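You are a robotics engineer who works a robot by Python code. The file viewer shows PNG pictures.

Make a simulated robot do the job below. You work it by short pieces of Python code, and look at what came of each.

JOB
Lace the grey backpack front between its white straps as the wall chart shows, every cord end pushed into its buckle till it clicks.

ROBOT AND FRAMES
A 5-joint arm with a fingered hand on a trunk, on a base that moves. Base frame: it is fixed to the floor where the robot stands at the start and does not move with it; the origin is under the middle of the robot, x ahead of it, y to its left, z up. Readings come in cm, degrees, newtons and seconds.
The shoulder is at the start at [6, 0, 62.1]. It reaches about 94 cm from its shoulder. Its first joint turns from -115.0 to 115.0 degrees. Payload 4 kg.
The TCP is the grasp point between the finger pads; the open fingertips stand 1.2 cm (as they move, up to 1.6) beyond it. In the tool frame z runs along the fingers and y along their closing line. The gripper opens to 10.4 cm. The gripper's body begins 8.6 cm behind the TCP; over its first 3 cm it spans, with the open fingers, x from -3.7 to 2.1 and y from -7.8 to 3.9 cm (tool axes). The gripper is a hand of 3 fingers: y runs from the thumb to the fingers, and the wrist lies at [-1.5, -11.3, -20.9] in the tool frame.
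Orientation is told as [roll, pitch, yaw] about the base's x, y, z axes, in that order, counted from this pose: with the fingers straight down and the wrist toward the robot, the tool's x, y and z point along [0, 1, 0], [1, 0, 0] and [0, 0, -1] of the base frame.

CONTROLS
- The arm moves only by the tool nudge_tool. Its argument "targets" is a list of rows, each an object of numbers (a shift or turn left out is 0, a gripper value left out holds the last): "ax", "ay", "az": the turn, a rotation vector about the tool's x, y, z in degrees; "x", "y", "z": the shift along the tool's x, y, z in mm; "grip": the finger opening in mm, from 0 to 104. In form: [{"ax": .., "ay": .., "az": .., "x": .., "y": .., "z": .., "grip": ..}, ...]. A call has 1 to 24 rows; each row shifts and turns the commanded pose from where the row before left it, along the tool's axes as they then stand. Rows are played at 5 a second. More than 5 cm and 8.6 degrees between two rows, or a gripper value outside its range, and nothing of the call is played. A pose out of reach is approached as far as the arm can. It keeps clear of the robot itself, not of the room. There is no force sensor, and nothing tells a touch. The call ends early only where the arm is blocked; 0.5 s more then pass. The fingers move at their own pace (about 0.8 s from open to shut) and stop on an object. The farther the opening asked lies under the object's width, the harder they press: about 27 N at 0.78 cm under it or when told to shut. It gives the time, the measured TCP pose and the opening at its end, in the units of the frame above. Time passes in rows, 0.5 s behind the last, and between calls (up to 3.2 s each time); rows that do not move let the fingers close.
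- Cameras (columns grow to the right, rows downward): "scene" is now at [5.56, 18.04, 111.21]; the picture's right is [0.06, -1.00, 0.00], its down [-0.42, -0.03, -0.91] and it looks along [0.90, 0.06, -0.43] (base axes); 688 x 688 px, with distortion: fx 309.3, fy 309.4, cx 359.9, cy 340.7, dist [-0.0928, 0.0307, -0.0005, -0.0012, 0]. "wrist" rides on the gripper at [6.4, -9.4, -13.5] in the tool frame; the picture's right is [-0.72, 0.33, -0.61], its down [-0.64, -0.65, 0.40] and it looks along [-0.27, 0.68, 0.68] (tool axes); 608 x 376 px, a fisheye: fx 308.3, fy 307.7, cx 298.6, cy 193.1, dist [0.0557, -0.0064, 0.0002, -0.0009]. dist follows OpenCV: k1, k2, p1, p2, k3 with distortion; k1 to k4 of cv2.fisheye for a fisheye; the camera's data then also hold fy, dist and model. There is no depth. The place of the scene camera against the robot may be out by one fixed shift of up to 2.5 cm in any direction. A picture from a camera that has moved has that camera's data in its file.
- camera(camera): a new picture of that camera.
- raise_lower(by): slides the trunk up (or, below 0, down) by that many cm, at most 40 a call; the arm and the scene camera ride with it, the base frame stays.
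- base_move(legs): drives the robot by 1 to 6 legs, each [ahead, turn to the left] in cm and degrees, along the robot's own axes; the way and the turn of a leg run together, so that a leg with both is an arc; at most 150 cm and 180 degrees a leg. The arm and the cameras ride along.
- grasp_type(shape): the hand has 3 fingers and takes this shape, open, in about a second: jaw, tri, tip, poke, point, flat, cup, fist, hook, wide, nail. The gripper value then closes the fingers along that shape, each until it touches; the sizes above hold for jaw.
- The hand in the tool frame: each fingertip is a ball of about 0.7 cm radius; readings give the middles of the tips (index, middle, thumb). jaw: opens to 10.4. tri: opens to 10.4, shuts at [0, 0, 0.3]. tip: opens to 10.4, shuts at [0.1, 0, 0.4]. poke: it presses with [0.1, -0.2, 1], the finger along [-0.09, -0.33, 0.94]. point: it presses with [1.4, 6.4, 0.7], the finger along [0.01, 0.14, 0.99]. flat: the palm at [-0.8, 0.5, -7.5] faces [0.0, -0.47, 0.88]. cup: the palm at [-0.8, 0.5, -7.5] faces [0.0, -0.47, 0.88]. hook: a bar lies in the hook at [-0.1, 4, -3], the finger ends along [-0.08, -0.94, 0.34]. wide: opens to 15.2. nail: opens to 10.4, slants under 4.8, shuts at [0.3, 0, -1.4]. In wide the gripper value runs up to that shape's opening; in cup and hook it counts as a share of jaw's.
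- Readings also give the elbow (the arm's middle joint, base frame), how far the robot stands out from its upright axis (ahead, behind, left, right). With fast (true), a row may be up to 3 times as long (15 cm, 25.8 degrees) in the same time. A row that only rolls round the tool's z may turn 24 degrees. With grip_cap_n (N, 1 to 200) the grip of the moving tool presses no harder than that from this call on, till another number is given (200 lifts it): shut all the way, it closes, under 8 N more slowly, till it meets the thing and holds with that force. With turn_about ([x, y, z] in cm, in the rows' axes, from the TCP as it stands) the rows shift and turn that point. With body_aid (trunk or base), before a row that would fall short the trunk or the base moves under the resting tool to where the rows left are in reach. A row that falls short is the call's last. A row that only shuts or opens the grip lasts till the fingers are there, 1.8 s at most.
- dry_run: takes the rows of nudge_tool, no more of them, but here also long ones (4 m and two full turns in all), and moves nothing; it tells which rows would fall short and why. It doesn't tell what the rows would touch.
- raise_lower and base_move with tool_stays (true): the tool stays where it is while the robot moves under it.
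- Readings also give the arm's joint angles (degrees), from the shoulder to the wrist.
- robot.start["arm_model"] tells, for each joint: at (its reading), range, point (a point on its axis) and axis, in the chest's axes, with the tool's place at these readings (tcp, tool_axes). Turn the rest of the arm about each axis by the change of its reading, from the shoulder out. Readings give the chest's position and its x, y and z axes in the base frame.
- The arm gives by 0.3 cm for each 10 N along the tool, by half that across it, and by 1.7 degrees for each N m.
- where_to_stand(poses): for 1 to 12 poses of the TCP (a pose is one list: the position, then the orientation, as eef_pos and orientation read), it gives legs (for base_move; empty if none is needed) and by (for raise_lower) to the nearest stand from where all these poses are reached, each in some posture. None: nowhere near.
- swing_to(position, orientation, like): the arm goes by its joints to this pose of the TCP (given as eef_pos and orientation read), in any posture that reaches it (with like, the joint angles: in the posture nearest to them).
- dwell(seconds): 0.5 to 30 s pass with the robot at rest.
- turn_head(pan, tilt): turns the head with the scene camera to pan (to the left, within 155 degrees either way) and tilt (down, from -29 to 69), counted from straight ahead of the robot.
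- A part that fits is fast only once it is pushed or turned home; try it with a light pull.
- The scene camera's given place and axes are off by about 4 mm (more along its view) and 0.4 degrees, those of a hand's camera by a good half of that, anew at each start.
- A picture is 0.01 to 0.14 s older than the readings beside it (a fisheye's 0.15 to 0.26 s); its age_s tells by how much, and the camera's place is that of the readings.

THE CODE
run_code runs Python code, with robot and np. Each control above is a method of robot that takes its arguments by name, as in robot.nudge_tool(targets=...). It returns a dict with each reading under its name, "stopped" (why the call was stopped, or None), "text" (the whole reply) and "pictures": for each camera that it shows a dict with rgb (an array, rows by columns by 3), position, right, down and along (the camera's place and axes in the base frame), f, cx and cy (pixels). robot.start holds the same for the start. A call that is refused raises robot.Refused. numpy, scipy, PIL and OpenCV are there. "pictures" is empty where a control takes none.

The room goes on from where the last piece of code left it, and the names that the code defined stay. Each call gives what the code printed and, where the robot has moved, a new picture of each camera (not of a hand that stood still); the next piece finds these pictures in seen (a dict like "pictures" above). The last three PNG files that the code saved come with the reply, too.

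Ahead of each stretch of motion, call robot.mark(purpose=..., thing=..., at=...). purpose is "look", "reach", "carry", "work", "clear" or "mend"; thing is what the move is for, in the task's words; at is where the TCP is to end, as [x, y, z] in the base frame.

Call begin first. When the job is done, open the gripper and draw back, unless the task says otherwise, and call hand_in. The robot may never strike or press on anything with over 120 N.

Request:
begin()

```text
The code runs in /workdir/runs/start0.
time_s: 0.0
eef_pos: [14.18, 26.33, 101.93]
orientation: [0.4, 0.0, 69.0]
finger_gap: 10.36
shape: jaw
fingertips: [[0.63, 5.79, 0.33], [-1.07, 5.91, 0.38], [0.01, -5.91, 0.24]]
joint angles: [-69.4, -17.8, 0.0, 63.7, 0.0, 97.0, 0.5]
elbow: [3.48, -6.33, 95.5]
trunk travel left (down, up): [-13.4, 85.6]
robot x, y, heading: [-0.23, -0.29, -0.1]
stands out: [28.6, 28.6, 33.3, 32.6]
chest position: [0.09, -0.06, 62.04]
chest axes: [[1.0, 0.0, 0.0], [0.0, 1.0, -0.0001], [0.0, 0.0001, 1.0]]
head pan, tilt: [3.7, 25.2]
at 0 s; pictures: scene, wrist
```

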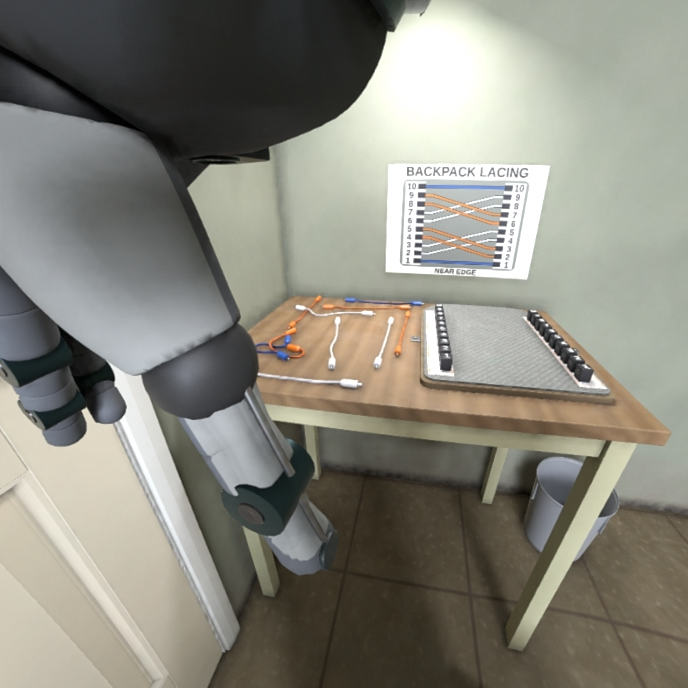

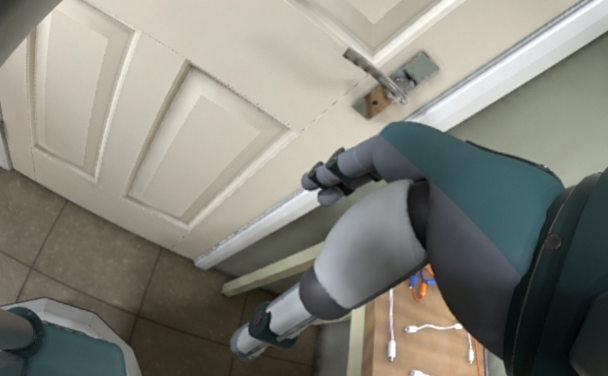

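```python
import numpy as np, cv2
from PIL import Image
s=robot.start
print(s.keys())
for k,v in s.items():
    if k not in('pictures','text'): print(k,v)
for k,v in s['pictures'].items():
    print(k,{a:b for a,b in v.items() if a!='rgb'})
im=s['pictures']['scene']['rgb']
def crop(im,x0,y0,x1,y1,sc,name):
    Image.fromarray(im[y0:y1,x0:x1]).resize((int((x1-x0)*sc),int((y1-y0)*sc)),Image.BICUBIC).save(name)
crop(im,380,155,560,290,6,'a.png')
crop(im,240,280,460,420,5,'b.png')
crop(im,410,280,680,450,4,'c.png')
```

```text
dict_keys(['stopped', 'text', 'time_s', 'eef_pos', 'orientation', 'finger_gap', 'shape', 'fingertips', 'joint angles', 'elbow', 'trunk travel left (down, up)', 'robot x, y, heading', 'stands out', 'chest position', 'chest axes', 'head pan, tilt', 'pictures', 'arm_model'])
stopped None
time_s 0.0
eef_pos [14.18, 26.33, 101.93]
orientation [0.4, 0.0, 69.0]
finger_gap 10.36
shape jaw
fingertips [[0.63, 5.79, 0.33], [-1.07, 5.91, 0.38], [0.01, -5.91, 0.24]]
joint angles [-69.4, -17.8, 0.0, 63.7, 0.0, 97.0, 0.5]
elbow [3.48, -6.33, 95.5]
trunk travel left (down, up) [-13.4, 85.6]
robot x, y, heading [-0.23, -0.29, -0.1]
stands out [28.6, 28.6, 33.3, 32.6]
chest position [0.09, -0.06, 62.04]
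chest axes [[1.0, 0.0, 0.0], [0.0, 1.0, -0.0001], [0.0, 0.0001, 1.0]]
head pan, tilt [3.7, 25.2]
arm_model {'at': [-69.35, -17.76, 0.0, 63.73, 0.0, 97.03, 0.5], 'range': [[-112.0, 112.0], [-18.0, 155.0], [0.0, 0.0], [2.0, 147.0], [0.0, 0.0], [-115.0, 115.0], [-172.0, 172.0]], 'point': [[6.0, -0.01, -9.99], [6.0, -0.01, 0.01], [4.91, -2.91, 9.7], [3.61, -6.37, 33.47], [5.57, -1.16, 44.04], [11.68, 15.06, 60.8], [13.17, 19.0, 55.21]], 'axis': [[0.0, 0.0001, -1.0], [-0.9358, 0.3526, 0.0001], [0.0, 0.0, 0.0], [-0.9358, 0.3526, 0.0001], [0.0, 0.0, 0.0], [-0.9358, 0.3526, 0.0001], [0.2122, 0.5633, -0.7985]], 'slides': [False, False, False, False, False, False, False], 'tcp': [14.24, 26.23, 39.89], 'tool_axes': [[-0.9333, 0.3591, 0.0053], [0.3591, 0.9333, 0.0001], [-0.0049, 0.002, -1.0]]}
scene {'position': array([  5.56,  18.04, 111.21]), 'right': array([ 6.430e-02, -9.979e-01,  1.000e-04]), 'down': array([-0.4245, -0.0275, -0.905 ]), 'along': array([ 0.9031,  0.0582, -0.4254]), 'f': 309.3, 'cx': 359.9, 'cy': 340.7, 'fy': 309.4, 'dist': array([-0.0928,  0.0307, -0.0005, -0.0012,  0.    ]), 'model': 'radial', 'age_s': 0.056}
wrist {'position': array([  4.73,  19.66, 115.47]), 'right': array([0.7921, 0.044 , 0.6087]), 'down': array([ 0.3608, -0.8382, -0.4088]), 'along': array([ 0.4923,  0.5435, -0.68  ]), 'f': 308.3, 'cx': 298.6, 'cy': 193.1, 'fy': 307.7, 'dist': array([ 0.0557, -0.0064,  0.0002, -0.0009]), 'model': 'fisheye', 'age_s': 0.193}
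at 0 s; pictures: a.png, b.png, c.png
```

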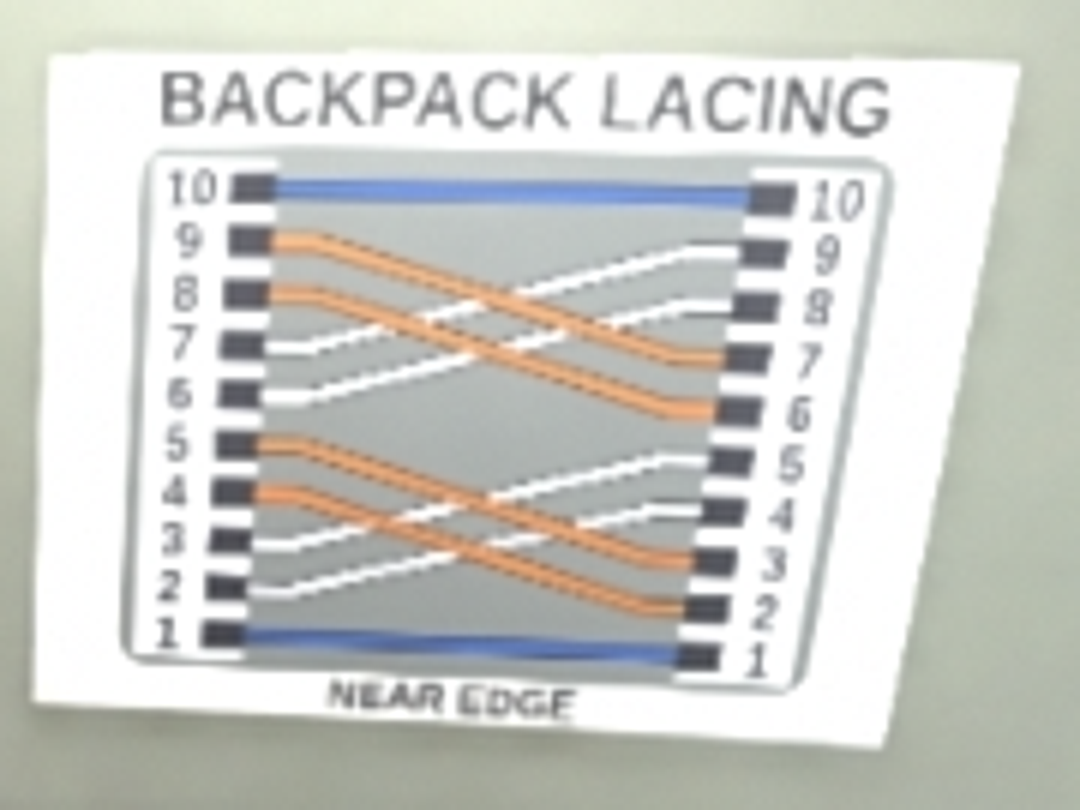

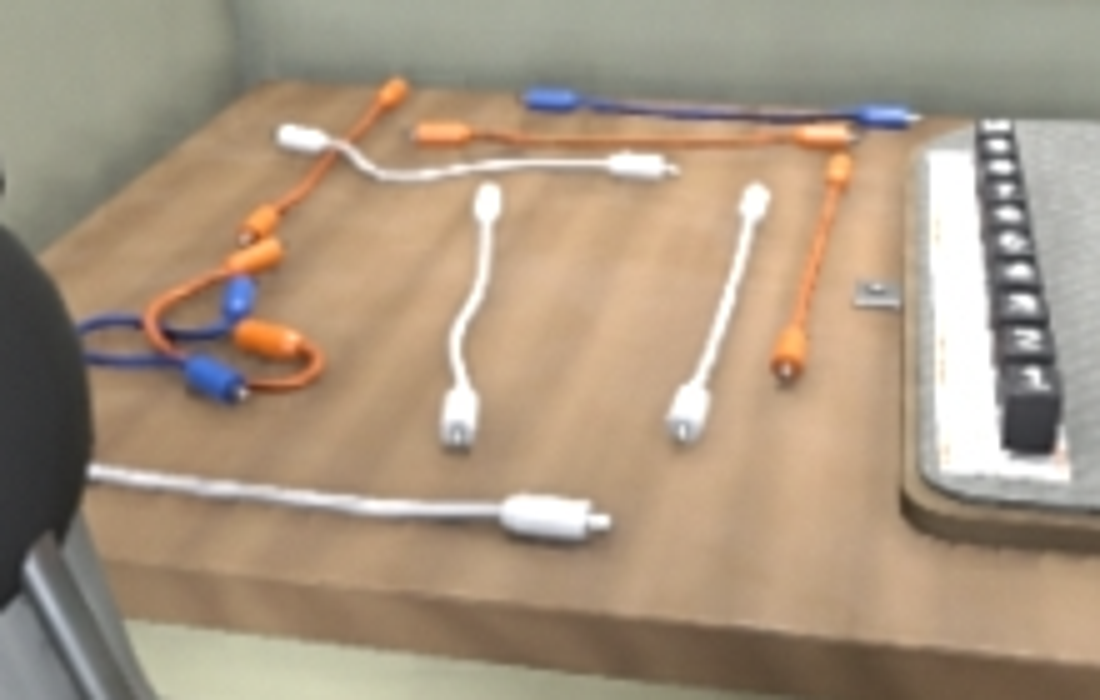

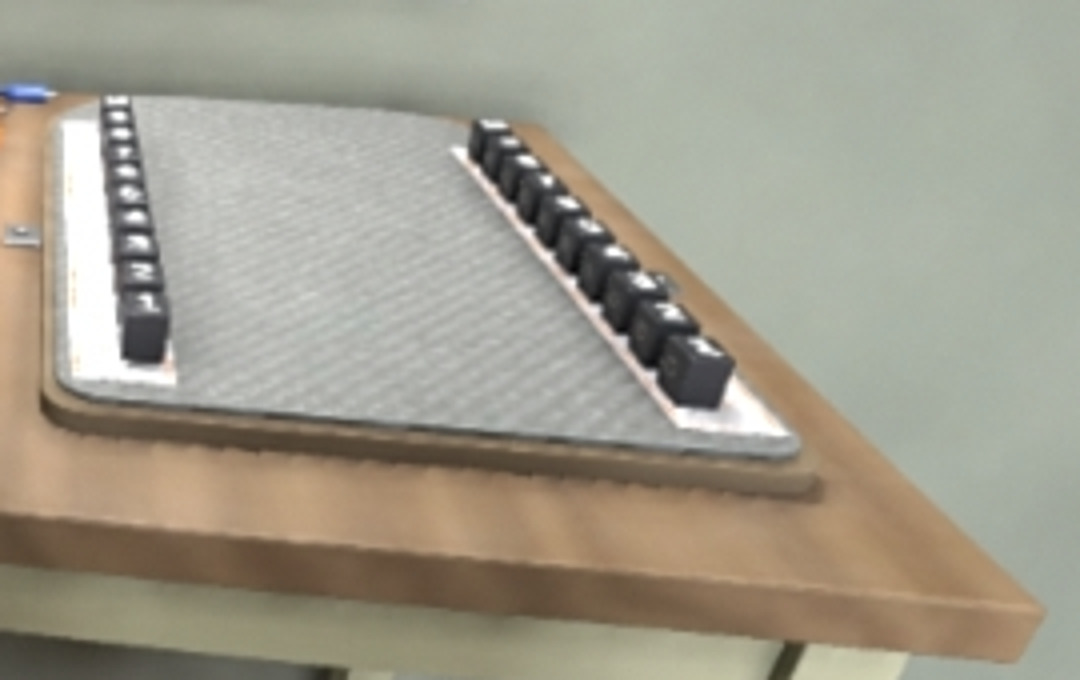

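```python
from scipy.spatial.transform import Rotation as Rot
from scipy.optimize import least_squares
np.set_printoptions(precision=2,suppress=True,linewidth=160)
def Kmat(c): return np.array([[c['f'],0,c['cx']],[0,c['fy'],c['cy']],[0,0,1.]])
def Rc(c):
    M=np.array([c['right'],c['down'],c['along']],float).T
    u,_,vt=np.linalg.svd(M); return u@vt
def rays(c,uv):
    uv=np.array(uv,float).reshape(-1,1,2)
    if c['model']=='fisheye':
        x=(uv[:,0,0]-c['cx'])/c['f']; y=(uv[:,0,1]-c['cy'])/c['fy']
        td=np.hypot(x,y); t=td.copy(); k=c['dist']
        for _ in range(20):
            t=td/(1+k[0]*t**2+k[1]*t**4+k[2]*t**6+k[3]*t**8)
        s_=np.sin(t)/np.maximum(td,1e-9)
        d=np.c_[x*s_,y*s_,np.cos(t)]
    else:
        p=cv2.undistortPointsIter(uv,Kmat(c),np.array(c['dist']),None,None,(3,50,1e-9)).reshape(-1,2)
        d=np.c_[p,np.ones(len(p))]; d/=np.linalg.norm(d,axis=1)[:,None]
    return d@Rc(c).T
def proj(c,P):
    P=np.array(P,float).reshape(-1,3); q=(P-c['position'])@Rc(c)
    k=c['dist']
    if c['model']=='fisheye':
        r=np.hypot(q[:,0],q[:,1]); t=np.arctan2(r,q[:,2])
        td=t*(1+k[0]*t**2+k[1]*t**4+k[2]*t**6+k[3]*t**8)
        return np.c_[c['cx']+c['f']*td*q[:,0]/np.maximum(r,1e-9),c['cy']+c['fy']*td*q[:,1]/np.maximum(r,1e-9)]
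    x=q[:,0]/q[:,2]; y=q[:,1]/q[:,2]; r2=x*x+y*y
    g=1+k[0]*r2+k[1]*r2**2+k[4]*r2**3
    xd=x*g+2*k[2]*x*y+k[3]*(r2+2*x*x); yd=y*g+k[2]*(r2+2*y*y)+2*k[3]*x*y
    return np.c_[c['cx']+c['f']*xd,c['cy']+c['fy']*yd]
def onz(c,uv,z):
    d=rays(c,uv); t=(z-c['position'][2])/d[:,2]; return c['position']+d*t[:,None]
c0=s['pictures']['scene']
print('feet',onz(c0,[[517,650],[270,597],[487,503],[316,480]],0))
print('wall/floor',onz(c0,[[340,472],[450,487],[680,516],[240,620],[215,680]],0))
for z in (70,73,76):
    print(z,'corners',onz(c0,[[671,433],[547,311],[293,296],[262,389],[244,331]],z))
    print('buckles',onz(c0,[[446,355],[439,305],[586,367],[533,311]],z+4.5))
print(onz(c0,[[623,443]],70))
crop(im,440,400,688,688,3,'a.png')
```

```text
feet [[ 43.7  -23.21   0.  ]
 [ 52.    49.06   0.  ]
 [ 90.07 -28.42   0.  ]
 [ 97.93  43.13   0.  ]]
wall/floor [[ 103.08   33.22   -0.  ]
 [  97.49  -14.68    0.  ]
 [  86.79 -104.03    0.  ]
 [  45.47   56.03    0.  ]
 [  33.13   57.23    0.  ]]
70 corners [[ 53.65 -41.38  70.  ]
 [126.57 -51.26  70.  ]
 [138.84  57.17  70.  ]
 [ 64.7   45.09  70.  ]
 [ 98.22  63.46  70.  ]]
buckles [[ 76.33   0.51  74.5 ]
 [116.67  -4.42  74.5 ]
 [ 71.87 -33.44  74.5 ]
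 [112.87 -38.23  74.5 ]]
73 corners [[ 50.15 -37.05  73.  ]
 [117.77 -46.21  73.  ]
 [129.14  54.32  73.  ]
 [ 60.39  43.12  73.  ]
 [ 91.47  60.15  73.  ]]
buckles [[ 70.55   1.94  77.5 ]
 [107.59  -2.59  77.5 ]
 [ 66.45 -29.24  77.5 ]
 [104.1  -33.63  77.5 ]]
76 corners [[ 46.65 -32.73  76.  ]
 [108.96 -41.17  76.  ]
 [119.44  51.47  76.  ]
 [ 56.09  41.15  76.  ]
 [ 84.73  56.84  76.  ]]
buckles [[ 64.76   3.38  80.5 ]
 [ 98.51  -0.75  80.5 ]
 [ 61.03 -25.03  80.5 ]
 [ 95.33 -29.03  80.5 ]]
[[ 50.45 -29.45  70.  ]]
at 0 s; pictures: a.png
```

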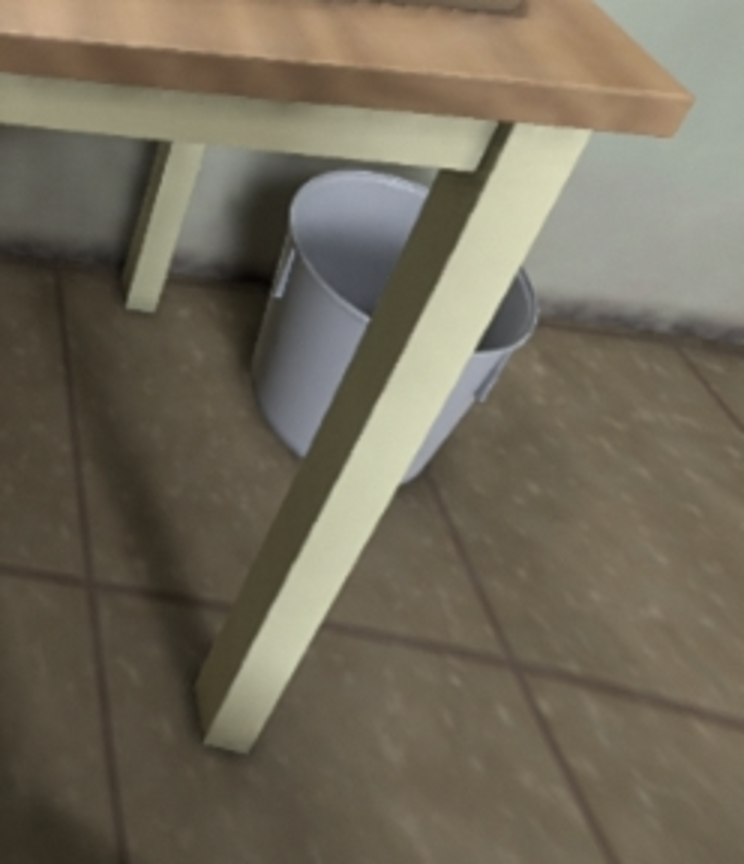

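```python
TA=np.radians(-6.7)
def RT(): return np.array([[np.cos(TA),-np.sin(TA),0],[np.sin(TA),np.cos(TA),0],[0,0,1]])
def T2B(P): return np.array(P,float)@RT().T
def B2T(P): return np.array(P,float)@RT()
from PIL import ImageDraw
def topview(c,z,X0,X1,Y0,Y1,sc,name,grid=5,pts=None):
    Xs=np.arange(X1,X0,-1/sc); Ys=np.arange(Y1,Y0,-1/sc)
    YY,XX=np.meshgrid(Ys,Xs)
    P=T2B(np.c_[XX.ravel(),YY.ravel(),np.full(XX.size,z)])
    uv=proj(c,P).reshape(XX.shape+(2,)).astype(np.float32)
    o=cv2.remap(c['rgb'],uv[...,0],uv[...,1],cv2.INTER_CUBIC)
    I=Image.fromarray(o); d=ImageDraw.Draw(I,'RGBA')
    if grid:
        for X in np.arange(np.ceil(X0/grid)*grid,X1,grid):
            d.line([(0,(X1-X)*sc),(I.width,(X1-X)*sc)],fill=(0,255,255,60)); d.text((2,(X1-X)*sc),'%g'%X,fill=(255,255,0,255))
        for Y in np.arange(np.ceil(Y0/grid)*grid,Y1,grid):
            d.line([((Y1-Y)*sc,0),((Y1-Y)*sc,I.height)],fill=(0,255,255,60)); d.text(((Y1-Y)*sc+2,2),'%g'%Y,fill=(255,255,0,255))
    if pts is not None:
        for p in pts:
            u,v=(Y1-p[1])*sc,(X1-p[0])*sc; d.ellipse([u-2,v-2,u+2,v+2],fill=(255,0,0,255))
    if name: I.save(name)
    return I
topview(c0,81.5,38,102,-28,64,12,'a.png')
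w0=s['pictures']['wrist']
topview(w0,81.5,38,102,10,64,12,'b.png')
print(s['text'])
```

```text
time_s: 0.0
eef_pos: [14.18, 26.33, 101.93]
orientation: [0.4, 0.0, 69.0]
finger_gap: 10.36
shape: jaw
fingertips: [[0.63, 5.79, 0.33], [-1.07, 5.91, 0.38], [0.01, -5.91, 0.24]]
joint angles: [-69.4, -17.8, 0.0, 63.7, 0.0, 97.0, 0.5]
elbow: [3.48, -6.33, 95.5]
trunk travel left (down, up): [-13.4, 85.6]
robot x, y, heading: [-0.23, -0.29, -0.1]
stands out: [28.6, 28.6, 33.3, 32.6]
chest position: [0.09, -0.06, 62.04]
chest axes: [[1.0, 0.0, 0.0], [0.0, 1.0, -0.0001], [0.0, 0.0001, 1.0]]
head pan, tilt: [3.7, 25.2]
at 0 s; pictures: a.png, b.png
```

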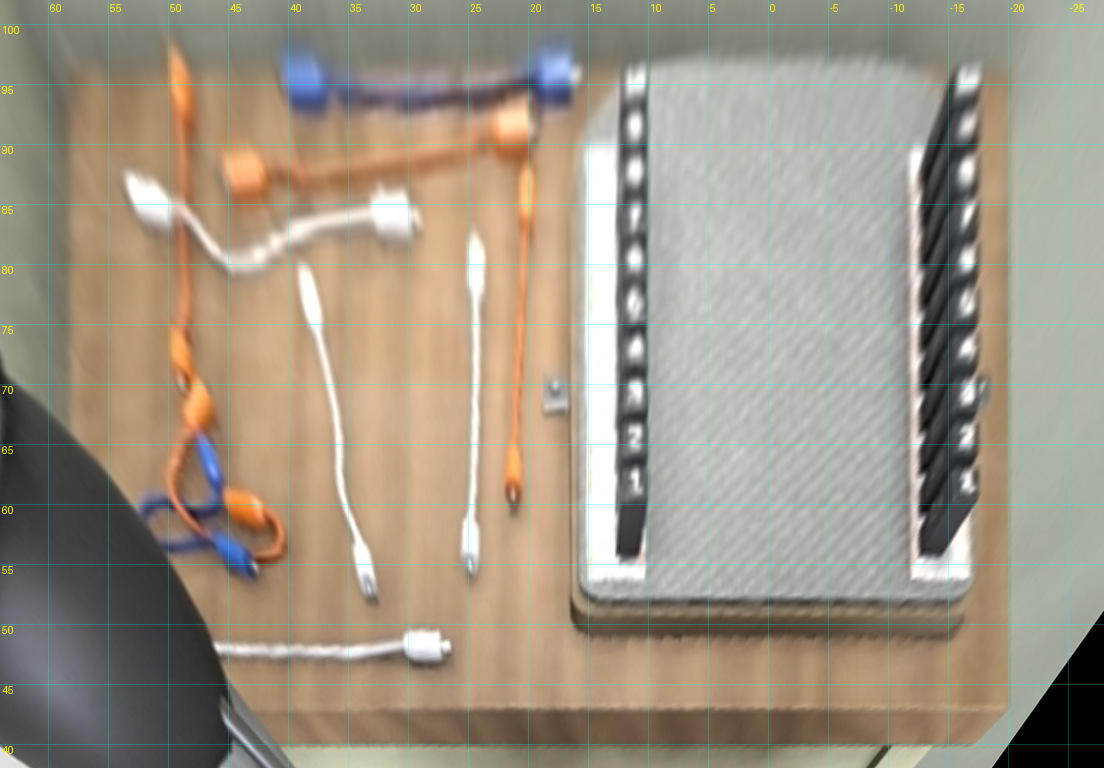

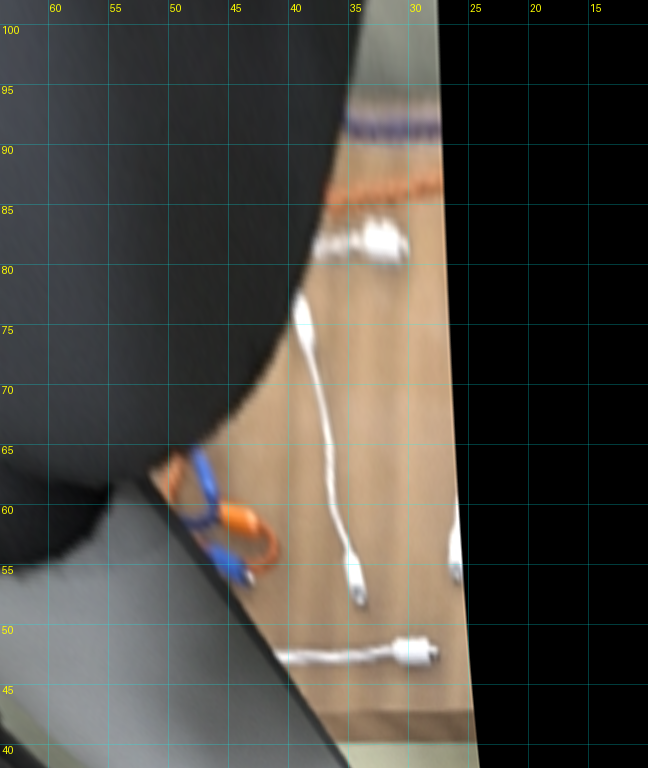

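```python
PICS={}
LOG=[]
def show(r):
    print({k:r[k] for k in ('stopped','time_s','eef_pos','orientation','finger_gap','fingertips','joint angles','chest position','robot x, y, heading') if k in r})
def snap(name,cam):
    r=robot.camera(camera=cam); c=r['pictures'][cam]; c=dict(c); c['read']={k:v for k,v in r.items() if k not in('pictures',)}
    PICS[name]=c; return c
PICS['s0']=c0; PICS['w0']=w0
# outline of the base seen in the start wrist picture
print(onz(w0,[[0,306],[45,298],[96,314],[134,350],[141,374]],15))
robot.mark(purpose='reach',thing='white cord (stand at the table)',at=[28,26,136])
r=robot.base_move(legs=[[14,0]]); show(r)
snap('s1','scene'); snap('w1','wrist')
r=robot.raise_lower(by=34); show(r)
r=robot.turn_head(pan=0,tilt=52); show(r)
snap('s2','scene'); snap('w2','wrist')
print(PICS['s2']['read'].keys())
Image.fromarray(PICS['s1']['rgb']).save('a.png')
```

```text
[[-20.25  21.36  15.  ]
 [ -8.22  27.95  15.  ]
 [  7.45  28.01  15.  ]
 [ 20.74  20.35  15.  ]
 [ 24.    13.63  15.  ]]
{'stopped': None, 'time_s': 1.5, 'eef_pos': [28.15, 26.27, 101.91], 'orientation': [0.4, 0.0, 69.0], 'finger_gap': 10.36, 'fingertips': [[0.63, 5.79, 0.33], [-1.07, 5.91, 0.38], [0.01, -5.91, 0.24]], 'joint angles': [-69.4, -17.8, 0.0, 63.7, 0.0, 97.0, 0.5], 'chest position': [13.93, -0.0, 62.12], 'robot x, y, heading': [14.06, 0.08, 0.2]}
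{'stopped': None, 'time_s': 6.2, 'eef_pos': [28.2, 26.21, 135.88], 'orientation': [0.4, 0.0, 69.0], 'finger_gap': 10.36, 'fingertips': [[0.63, 5.79, 0.33], [-1.07, 5.91, 0.38], [0.01, -5.91, 0.24]], 'joint angles': [-69.4, -17.8, 0.0, 63.8, 0.0, 97.0, 0.5], 'chest position': [13.81, 0.01, 96.01], 'robot x, y, heading': [14.05, 0.08, 0.2]}
{'stopped': None, 'time_s': 7.5, 'eef_pos': [28.19, 26.21, 135.91], 'orientation': [0.4, 0.0, 69.0], 'finger_gap': 10.36, 'fingertips': [[0.63, 5.79, 0.33], [-1.07, 5.91, 0.38], [0.01, -5.91, 0.24]], 'joint angles': [-69.4, -17.8, 0.0, 63.7, 0.0, 97.1, 0.5], 'chest position': [13.81, 0.01, 96.02], 'robot x, y, heading': [14.05, 0.08, 0.2]}
dict_keys(['stopped', 'text', 'taken'])
at 8 s; pictures: scene, wrist, a.png
```

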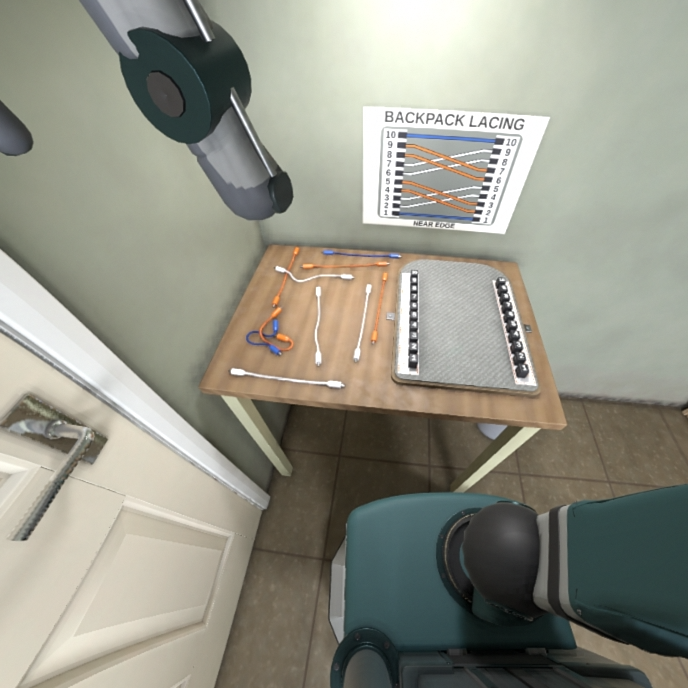

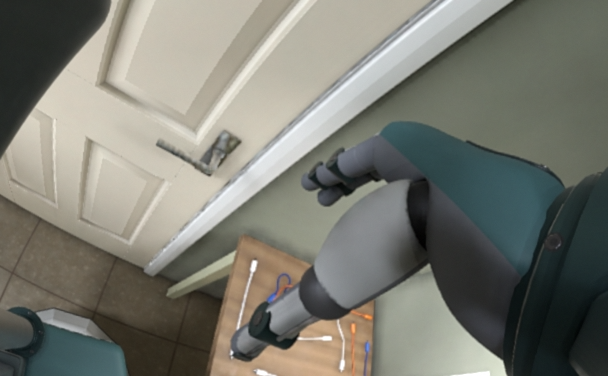

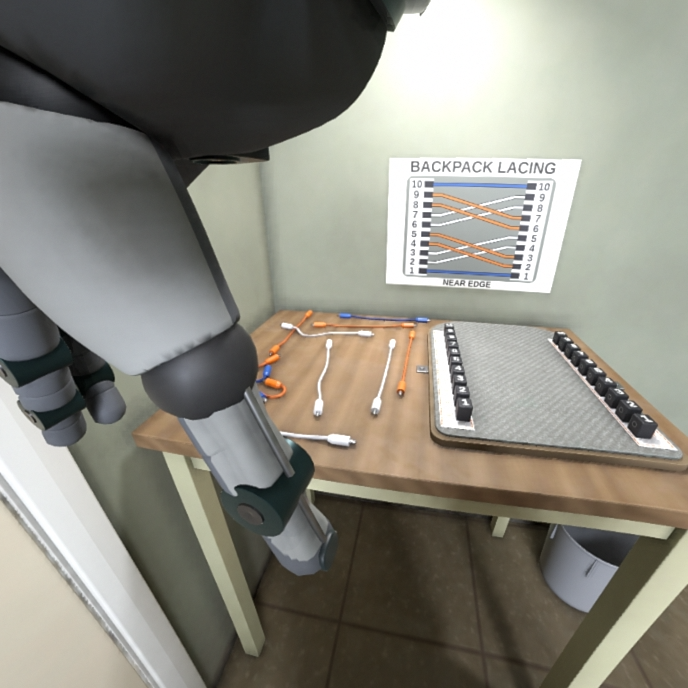

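```python
def gcrop(im,x0,y0,x1,y1,sc,name,step=10,pts=None,lines=None,gamma=1.0,grid=True):
    a=im[y0:y1,x0:x1]
    if gamma!=1: a=(255*(a/255.)**gamma).astype(np.uint8)
    I=Image.fromarray(a).resize((int((x1-x0)*sc),int((y1-y0)*sc)),Image.BICUBIC); d=ImageDraw.Draw(I,'RGBA')
    f=lambda u,v:((u-x0+.5)*sc,(v-y0+.5)*sc)
    for u in range(-(-x0//step)*step,x1,step):
        x=f(u,0)[0]; d.line([(x,0),(x,I.height if grid else 8)],fill=(0,255,255,45 if grid else 255)); d.text((x+1,1),str(u),fill=(255,255,0,255))
    for v in range(-(-y0//step)*step,y1,step):
        y=f(0,v)[1]; d.line([(0,y),(I.width if grid else 8,y)],fill=(0,255,255,45 if grid else 255)); d.text((1,y),str(v),fill=(255,255,0,255))
    if lines is not None:
        for L in lines:
            col=(0,255,0,200)
            if isinstance(L,tuple): L,col=L
            d.line([f(*p) for p in L],fill=col,width=1)
    if pts is not None:
        for p in pts:
            u,v=f(*p); d.ellipse([u-2,v-2,u+2,v+2],fill=(255,0,0,255))
    if name: I.save(name)
    return I
def tri(obs):
    A=np.zeros((3,3)); b=np.zeros(3)
    for c,uv in obs:
        d=rays(c,uv)[0]; M=np.eye(3)-np.outer(d,d); A+=M; b+=M@c['position']
    P=np.linalg.solve(A,b); return P,[np.round(proj(c,P)[0]-uv,1) for c,uv in obs]
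s1,s2=PICS['s1'],PICS['s2']
gcrop(s2['rgb'],195,235,415,425,5,'a.png',grid=False)
gcrop(s2['rgb'],380,245,580,435,5,'b.png',grid=False)
gcrop(s1['rgb'],420,310,688,490,4.5,'c.png',grid=False,gamma=.6)
print(s1['position'],s2['position'])
```

```text
[ 19.51  18.04 111.21] [ 17.06  17.29 140.25]
at 8 s; pictures: a.png, b.png, c.png
```

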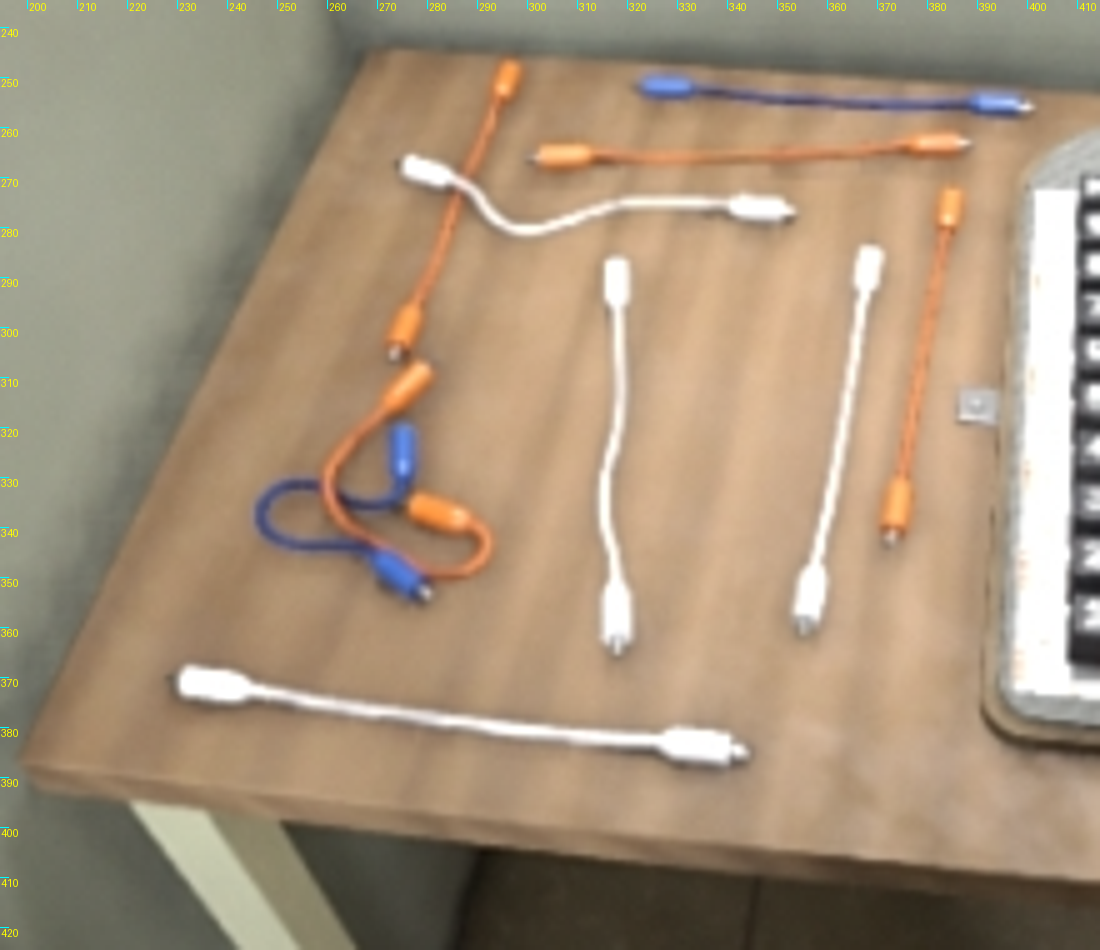

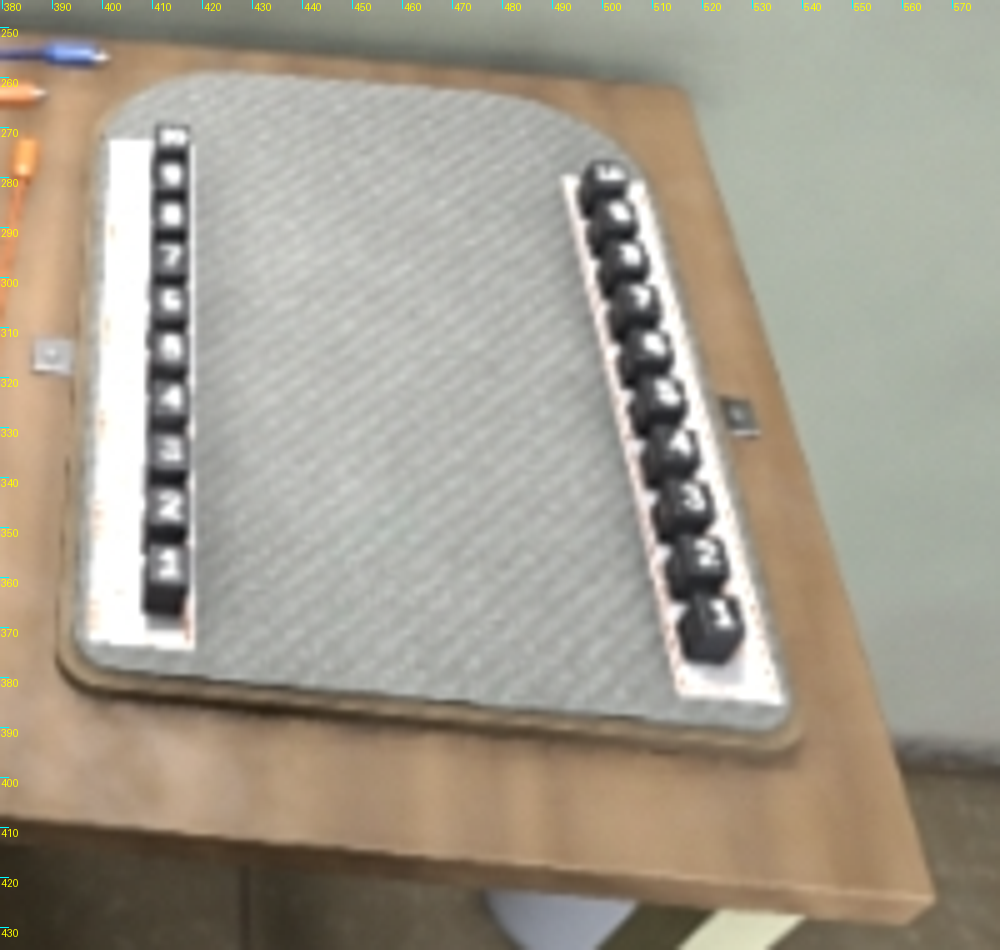

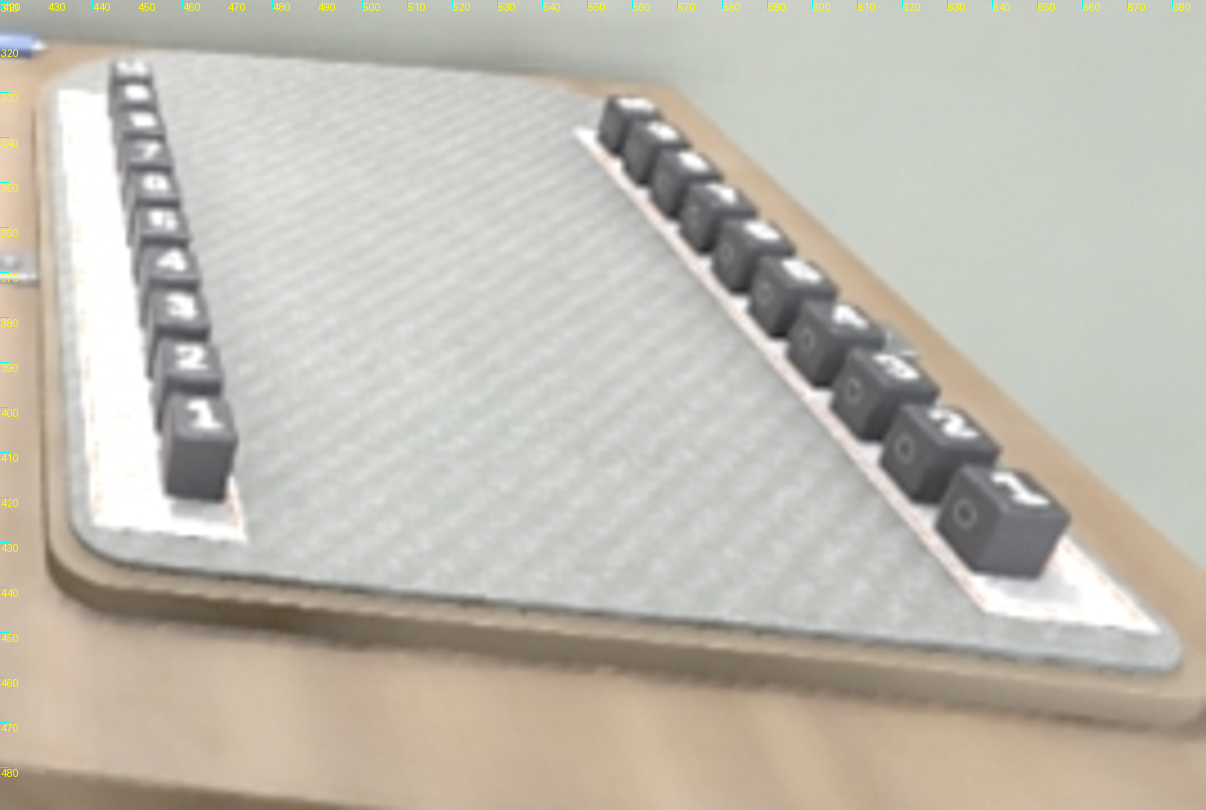

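```python
def T(*a): 
    P,e=tri(a); print(B2T(P),[tuple(x) for x in e]); return P
print('L1 top'); T((s2,(413.2,356.5)),(s1,(464.3,401.5)),(c0,(446.3,355.3)))
print('L10 top'); T((s2,(414,270.3)),(s1,(448.7,324.3)))
print('R1 top'); T((s2,(523.8,366.2)),(s1,(646.5,418)),(c0,(586.3,366.3)))
print('R10 top'); T((s2,(501.3,277.7)),(s1,(560.3,332.7)))
print('Lstrap inner near'); T((s2,(418,372.7)),(s1,(474.3,429.3)),(c0,(453.7,375.7)))
print('Rstrap inner near'); T((s2,(515,382)),(s1,(638.5,445)),(c0,(578.8,386)))
print('Rstrap inner far'); T((s2,(491.5,277.8)),(s1,(547,338)),(c0,(522.3,316.5)))
print('corner FR'); T((s2,(566,422.5)),(c0,(671,432.3)))
print('corner BR'); T((s2,(517,260.7)),(s1,(568,328.5)))
print('corner FL'); T((s2,(198.5,385.5)),(s1,(133,434)))
print('Wa pin'); T((s2,(343.5,383.4)),(s1,(355.5,441.5)),(c0,(361.7,384)))
w1,w2=PICS['w1'],PICS['w2']
print(w2['position'],w2['age_s'])
gcrop(w2['rgb'],200,100,440,376,3.5,'a.png',grid=False,step=20)
gcrop(s1['rgb'],600,380,688,460,12,'b.png',grid=False,gamma=.5)
```

```text
L1 top
[54.96 12.01 84.96] [(np.float64(0.3), np.float64(0.1)), (np.float64(-0.2), np.float64(-0.4)), (np.float64(-0.2), np.float64(0.1))]
L10 top
[84.68 12.01 84.86] [(np.float64(0.1), np.float64(0.0)), (np.float64(-0.2), np.float64(-0.0))]
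R1 top
[ 54.9  -12.43  85.04] [(np.float64(1.0), np.float64(0.6)), (np.float64(-1.3), np.float64(-0.8)), (np.float64(-0.6), np.float64(-0.0))]
R10 top
[ 84.93 -12.58  84.69] [(np.float64(0.4), np.float64(0.2)), (np.float64(-0.6), np.float64(-0.2))]
Lstrap inner near
[52.69 10.5  82.1 ] [(np.float64(0.4), np.float64(0.3)), (np.float64(-0.5), np.float64(-0.9)), (np.float64(-0.1), np.float64(0.3))]
Rstrap inner near
[ 52.36 -10.94  82.4 ] [(np.float64(0.4), np.float64(0.5)), (np.float64(-1.2), np.float64(-0.9)), (np.float64(0.0), np.float64(0.1))]
Rstrap inner far
[ 87.74 -11.23  82.06] [(np.float64(0.8), np.float64(0.3)), (np.float64(-0.9), np.float64(-0.4)), (np.float64(-0.2), np.float64(0.0))]
corner FR
[ 44.8  -21.57  80.19] [(np.float64(0.8), np.float64(0.4)), (np.float64(-1.5), np.float64(-0.3))]
corner BR
[100.31 -21.9   79.99] [(np.float64(-0.1), np.float64(-0.0)), (np.float64(0.1), np.float64(0.0))]
corner FL
[44.84 59.89 79.59] [(np.float64(-0.5), np.float64(0.4)), (np.float64(1.0), np.float64(-0.5))]
Wa pin
[48.75 26.62 81.03] [(np.float64(0.5), np.float64(0.2)), (np.float64(-0.3), np.float64(-1.1)), (np.float64(-0.4), np.float64(0.5))]
[ 18.78  19.85 149.47] 0.17
at 8 s; pictures: a.png, b.png
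```

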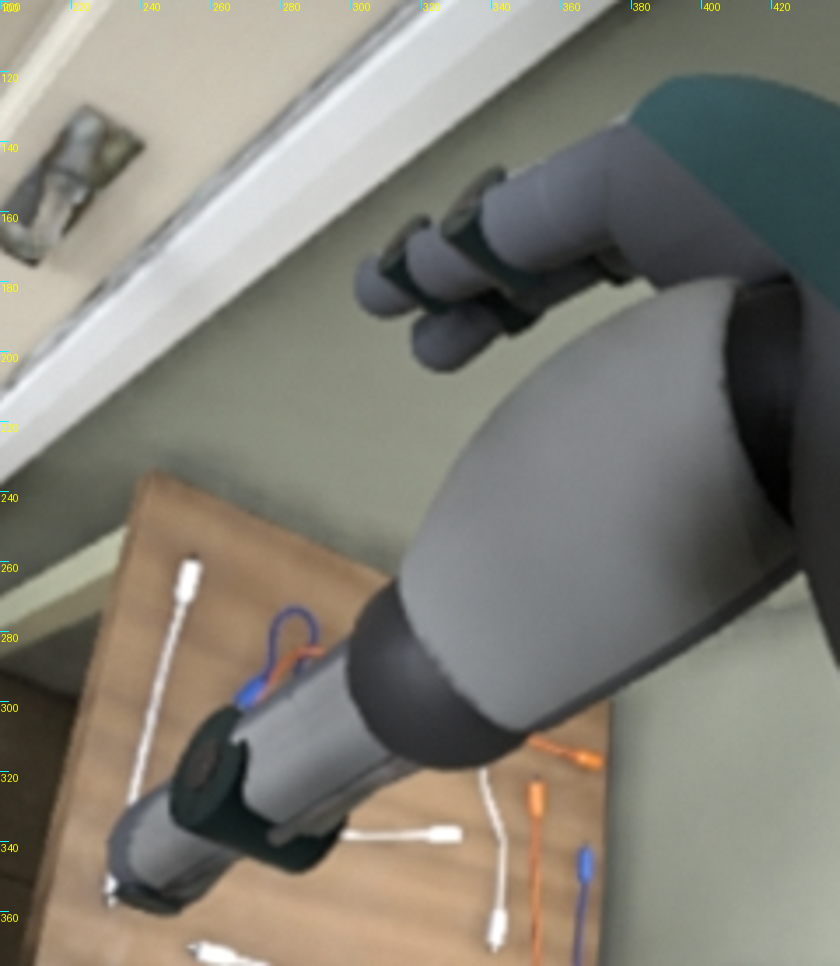

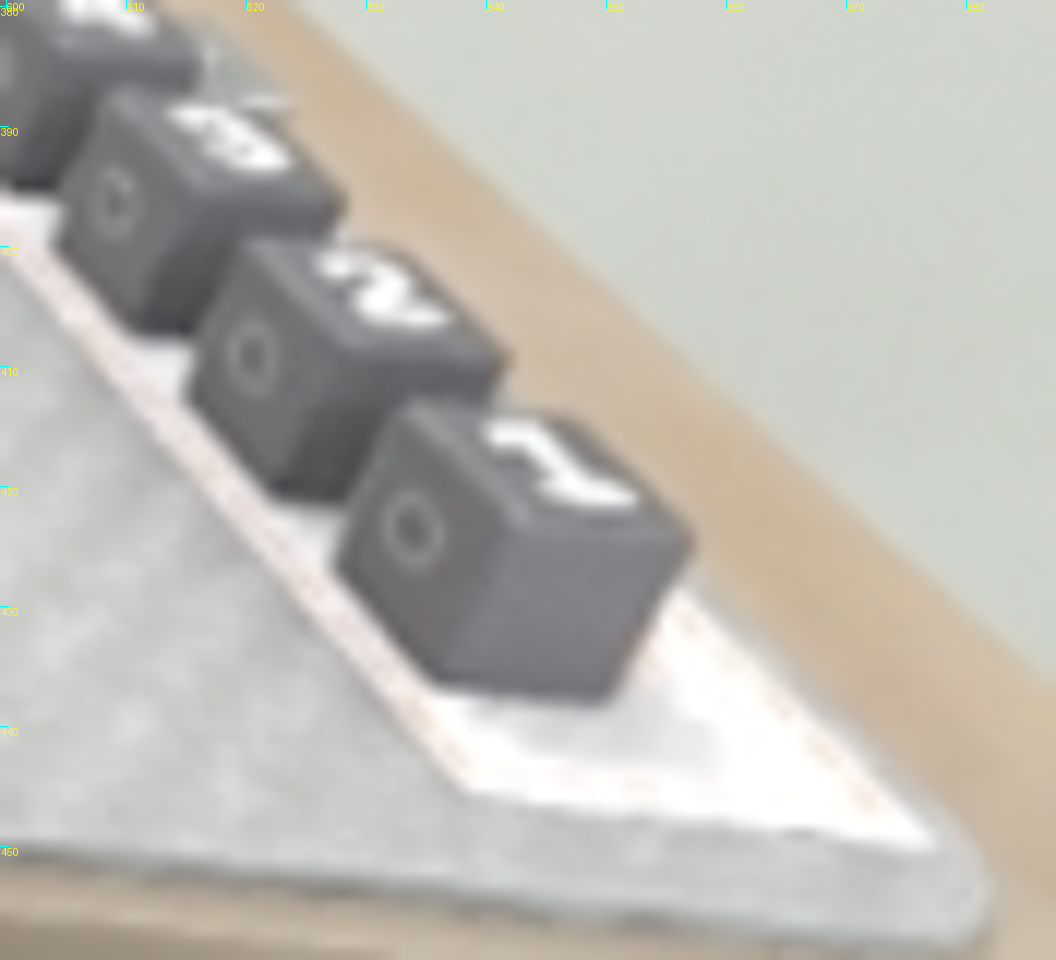

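```python
am=s['arm_model']
R0=np.array([[0,1,0],[1,0,0],[0,0,-1.]]).T
def Rz(a): return Rot.from_euler('z',a,degrees=True).as_matrix()
def Ry(a): return Rot.from_euler('y',a,degrees=True).as_matrix()
def Rx(a): return Rot.from_euler('x',a,degrees=True).as_matrix()
def o2R(o): return Rot.from_euler('xyz',o,degrees=True).as_matrix()@R0
def R2o(R): return Rot.from_matrix(R@R0.T).as_euler('xyz',degrees=True)
Rt=np.array(am['tool_axes']).T; u,_,vt=np.linalg.svd(Rt); Rt=u@vt
AX=Rt.T@np.array(am['axis'][6]); AX/=np.linalg.norm(AX)
WV=Rt.T@(np.array(am['point'][5])-np.array(am['tcp']))
print(AX,WV,R2o(Rt))
# R = Rz(az) Ry(beta) Rz(q7) RC ; roll axis = local z, beta from vertical up
az0=-am['at'][0]; b0=am['at'][1]+am['at'][3]+am['at'][5]
RC=(Rz(az0)@Ry(b0)@Rz(am['at'][6])).T@Rt
print(RC@AX, np.degrees(np.arccos(am['axis'][6][2])),b0)
SH=np.array([20.0,0.0,96.0])
def pose_bq(P,beta,q7):
    Rl=Ry(beta)@Rz(q7)@RC; v=-Rl@WV
    d=np.array(P[:2])-SH[:2]; r=np.hypot(*d)
    az=np.degrees(np.arctan2(d[1],d[0])-np.arcsin(v[1]/r))
    return Rz(az)@Rl
def bq_of(P,R):
    W=P+R@WV; d=W-SH; az=np.degrees(np.arctan2(d[1],d[0]))
    M=Rz(az).T@R@RC.T; a=M[:,2]
    beta=np.degrees(np.arctan2(a[0],a[2]))%360; err=np.degrees(np.arcsin(a[1]))
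    M2=Ry(beta).T@M; q7=np.degrees(np.arctan2(M2[1,0]-M2[0,1],M2[0,0]+M2[1,1]))
    return beta,q7,err,az
L1=np.linalg.norm(np.array(am['point'][3])-np.array(am['point'][1])); L2=np.linalg.norm(np.array(am['point'][5])-np.array(am['point'][3]))
def joints(P,R):
    beta,q7,err,az=bq_of(P,R); W=P+R@WV; d=W-SH; r=np.hypot(d[0],d[1]); D=np.hypot(r,d[2])
    ce=(D*D-L1*L1-L2*L2)/(2*L1*L2)
    if abs(ce)>1: return None
    q4=np.degrees(np.arccos(ce)); q2=np.degrees(np.arctan2(r,d[2])-np.arctan2(L2*np.sin(np.radians(q4)),L1+L2*ce))
    return np.array([-az,q2,q4,beta-q2-q4,q7,err])
# hand pose from yaw of the closing line (table frame), tilt phi about the plug axis; lean theta is solved
def Rhand(psi,phi,th): return RT()@Rz(psi)@Ry(phi)@Rx(th)@R0
from scipy.optimize import brentq
def hand(PT,psi,phi=0):
    P=T2B(PT); th=brentq(lambda t:bq_of(P,Rhand(psi,phi,t))[2],-75,75)
    return P,Rhand(psi,phi,th),th
def hand_th(PT,th,phi=0):
    P=T2B(PT); d=P-SH; a=np.degrees(np.arctan2(d[1],d[0])-TA)
    psi=brentq(lambda p:bq_of(P,Rhand(p,phi,th))[2],a-85,a+85)
    return P,Rhand(psi,phi,th),psi
Pn=np.array([28.19,26.21,135.91]); Rn=o2R([0.4,0,69.0]); print(joints(Pn,Rn),L1,L2)
for nm,PT,psi,phi in [('L1',(55,9,83.4),0,0),('L10',(84.7,9,83.4),0,0),('R1',(55,-9,83.4),0,0),('R10',(84.7,-9,83.4),0,0),('Wa',(48.7,29,81),0,10),('Wd',(85,31.5,81),0,0),('Ba',(96,18,81),0,0),('Wb',(57,25,81),70,12)]:
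    P,R,th=hand(PT,psi,phi); print(nm,round(th,1),joints(P,R))
# tips in the wrist camera
Pw=np.array([28.19,26.21,135.91])
tips=np.array([[0.63, 5.79, 0.33], [-1.07, 5.91, 0.38], [0.01, -5.91, 0.24]])
print(proj(w2,Pn+tips@Rn.T))
for nm,w,P_ in (('w0',w0,[14.18,26.33,101.93]),('w1',w1,[28.15,26.27,101.91]),('w2',w2,Pn)):
    print(Rn.T@(w['position']-P_),(Rn.T@Rc(w)).T.round(4).tolist())
ends={'Wa':[(228.5,369.5),(343.5,383.4)],'Wb':[(355.2,360),(368.7,281)],'Ba':[(321,250.5),(400.5,254.6)],'Ob':[(300,264.8),(388.3,261.8)],'Oa':[(372.3,342.5),(384.8,269)]}
for k,v in ends.items():
    p=B2T(onz(s2,v,80.8)); print(k,p.round(1).tolist(),np.linalg.norm(p[0]-p[1]))
topview(s2,80.8,42,102,-24,62,12,'a.png')
```

```text
[0.  0.6 0.8] [ -1.51 -11.34 -20.92] [ 0.3  -0.01 68.96]
[-0.  0.  1.] 142.987100697217 143.0
[-69.32 -11.49  51.37 103.12   0.5    0.12] 34.14283673041829 35.65527590693978
L1 5.6 [ -0.73  -0.55 137.54   5.65   9.33  -0.  ]
L10 3.2 [ 2.44 41.32 77.96 23.6   5.34  0.  ]
R1 -14.1 [ 24.63   1.17 135.84   3.76 -22.67  -0.  ]
R10 -8.0 [ 17.2   42.37  75.92  23.98 -13.18   0.  ]
Wa 26.7 [-30.73   9.17 135.25  -0.6   48.55  -0.  ]
Wd 17.5 [-15.03  51.04  67.37  21.21  27.62  -0.  ]
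Ba 7.6 [-3.27 65.83 37.88 38.64 12.53 -0.  ]
Wb -23.9 [-26.73  15.99 121.21   9.85 -46.86  -0.  ]
[[308.63 186.57]
 [325.63 201.2 ]
 [243.73 351.61]]
[  6.53  -9.61 -13.49] [[-0.7195, 0.325, -0.6138], [-0.6401, -0.6533, 0.4044], [-0.2696, 0.6838, 0.6781]]
[  6.57  -9.39 -13.62] [[-0.7191, 0.3254, -0.614], [-0.64, -0.6543, 0.4028], [-0.2707, 0.6826, 0.6788]]
[  6.6   -9.31 -13.51] [[-0.7188, 0.3251, -0.6145], [-0.6405, -0.6533, 0.4036], [-0.2702, 0.6837, 0.6779]]
Wa [[49.3, 53.7, 80.8], [48.9, 26.8, 80.8]] 26.95811574828284
Wb [[55.4, 25.0, 80.8], [83.3, 24.6, 80.8]] 27.872365050145657
Ba [[96.3, 41.2, 80.8], [97.1, 15.8, 80.8]] 25.377261420170395
Ob [[88.4, 46.1, 80.8], [92.9, 19.4, 80.8]] 27.083714261174503
Oa [[61.0, 21.5, 80.8], [89.3, 20.3, 80.8]] 28.291496681339243
at 8 s; pictures: a.png
```

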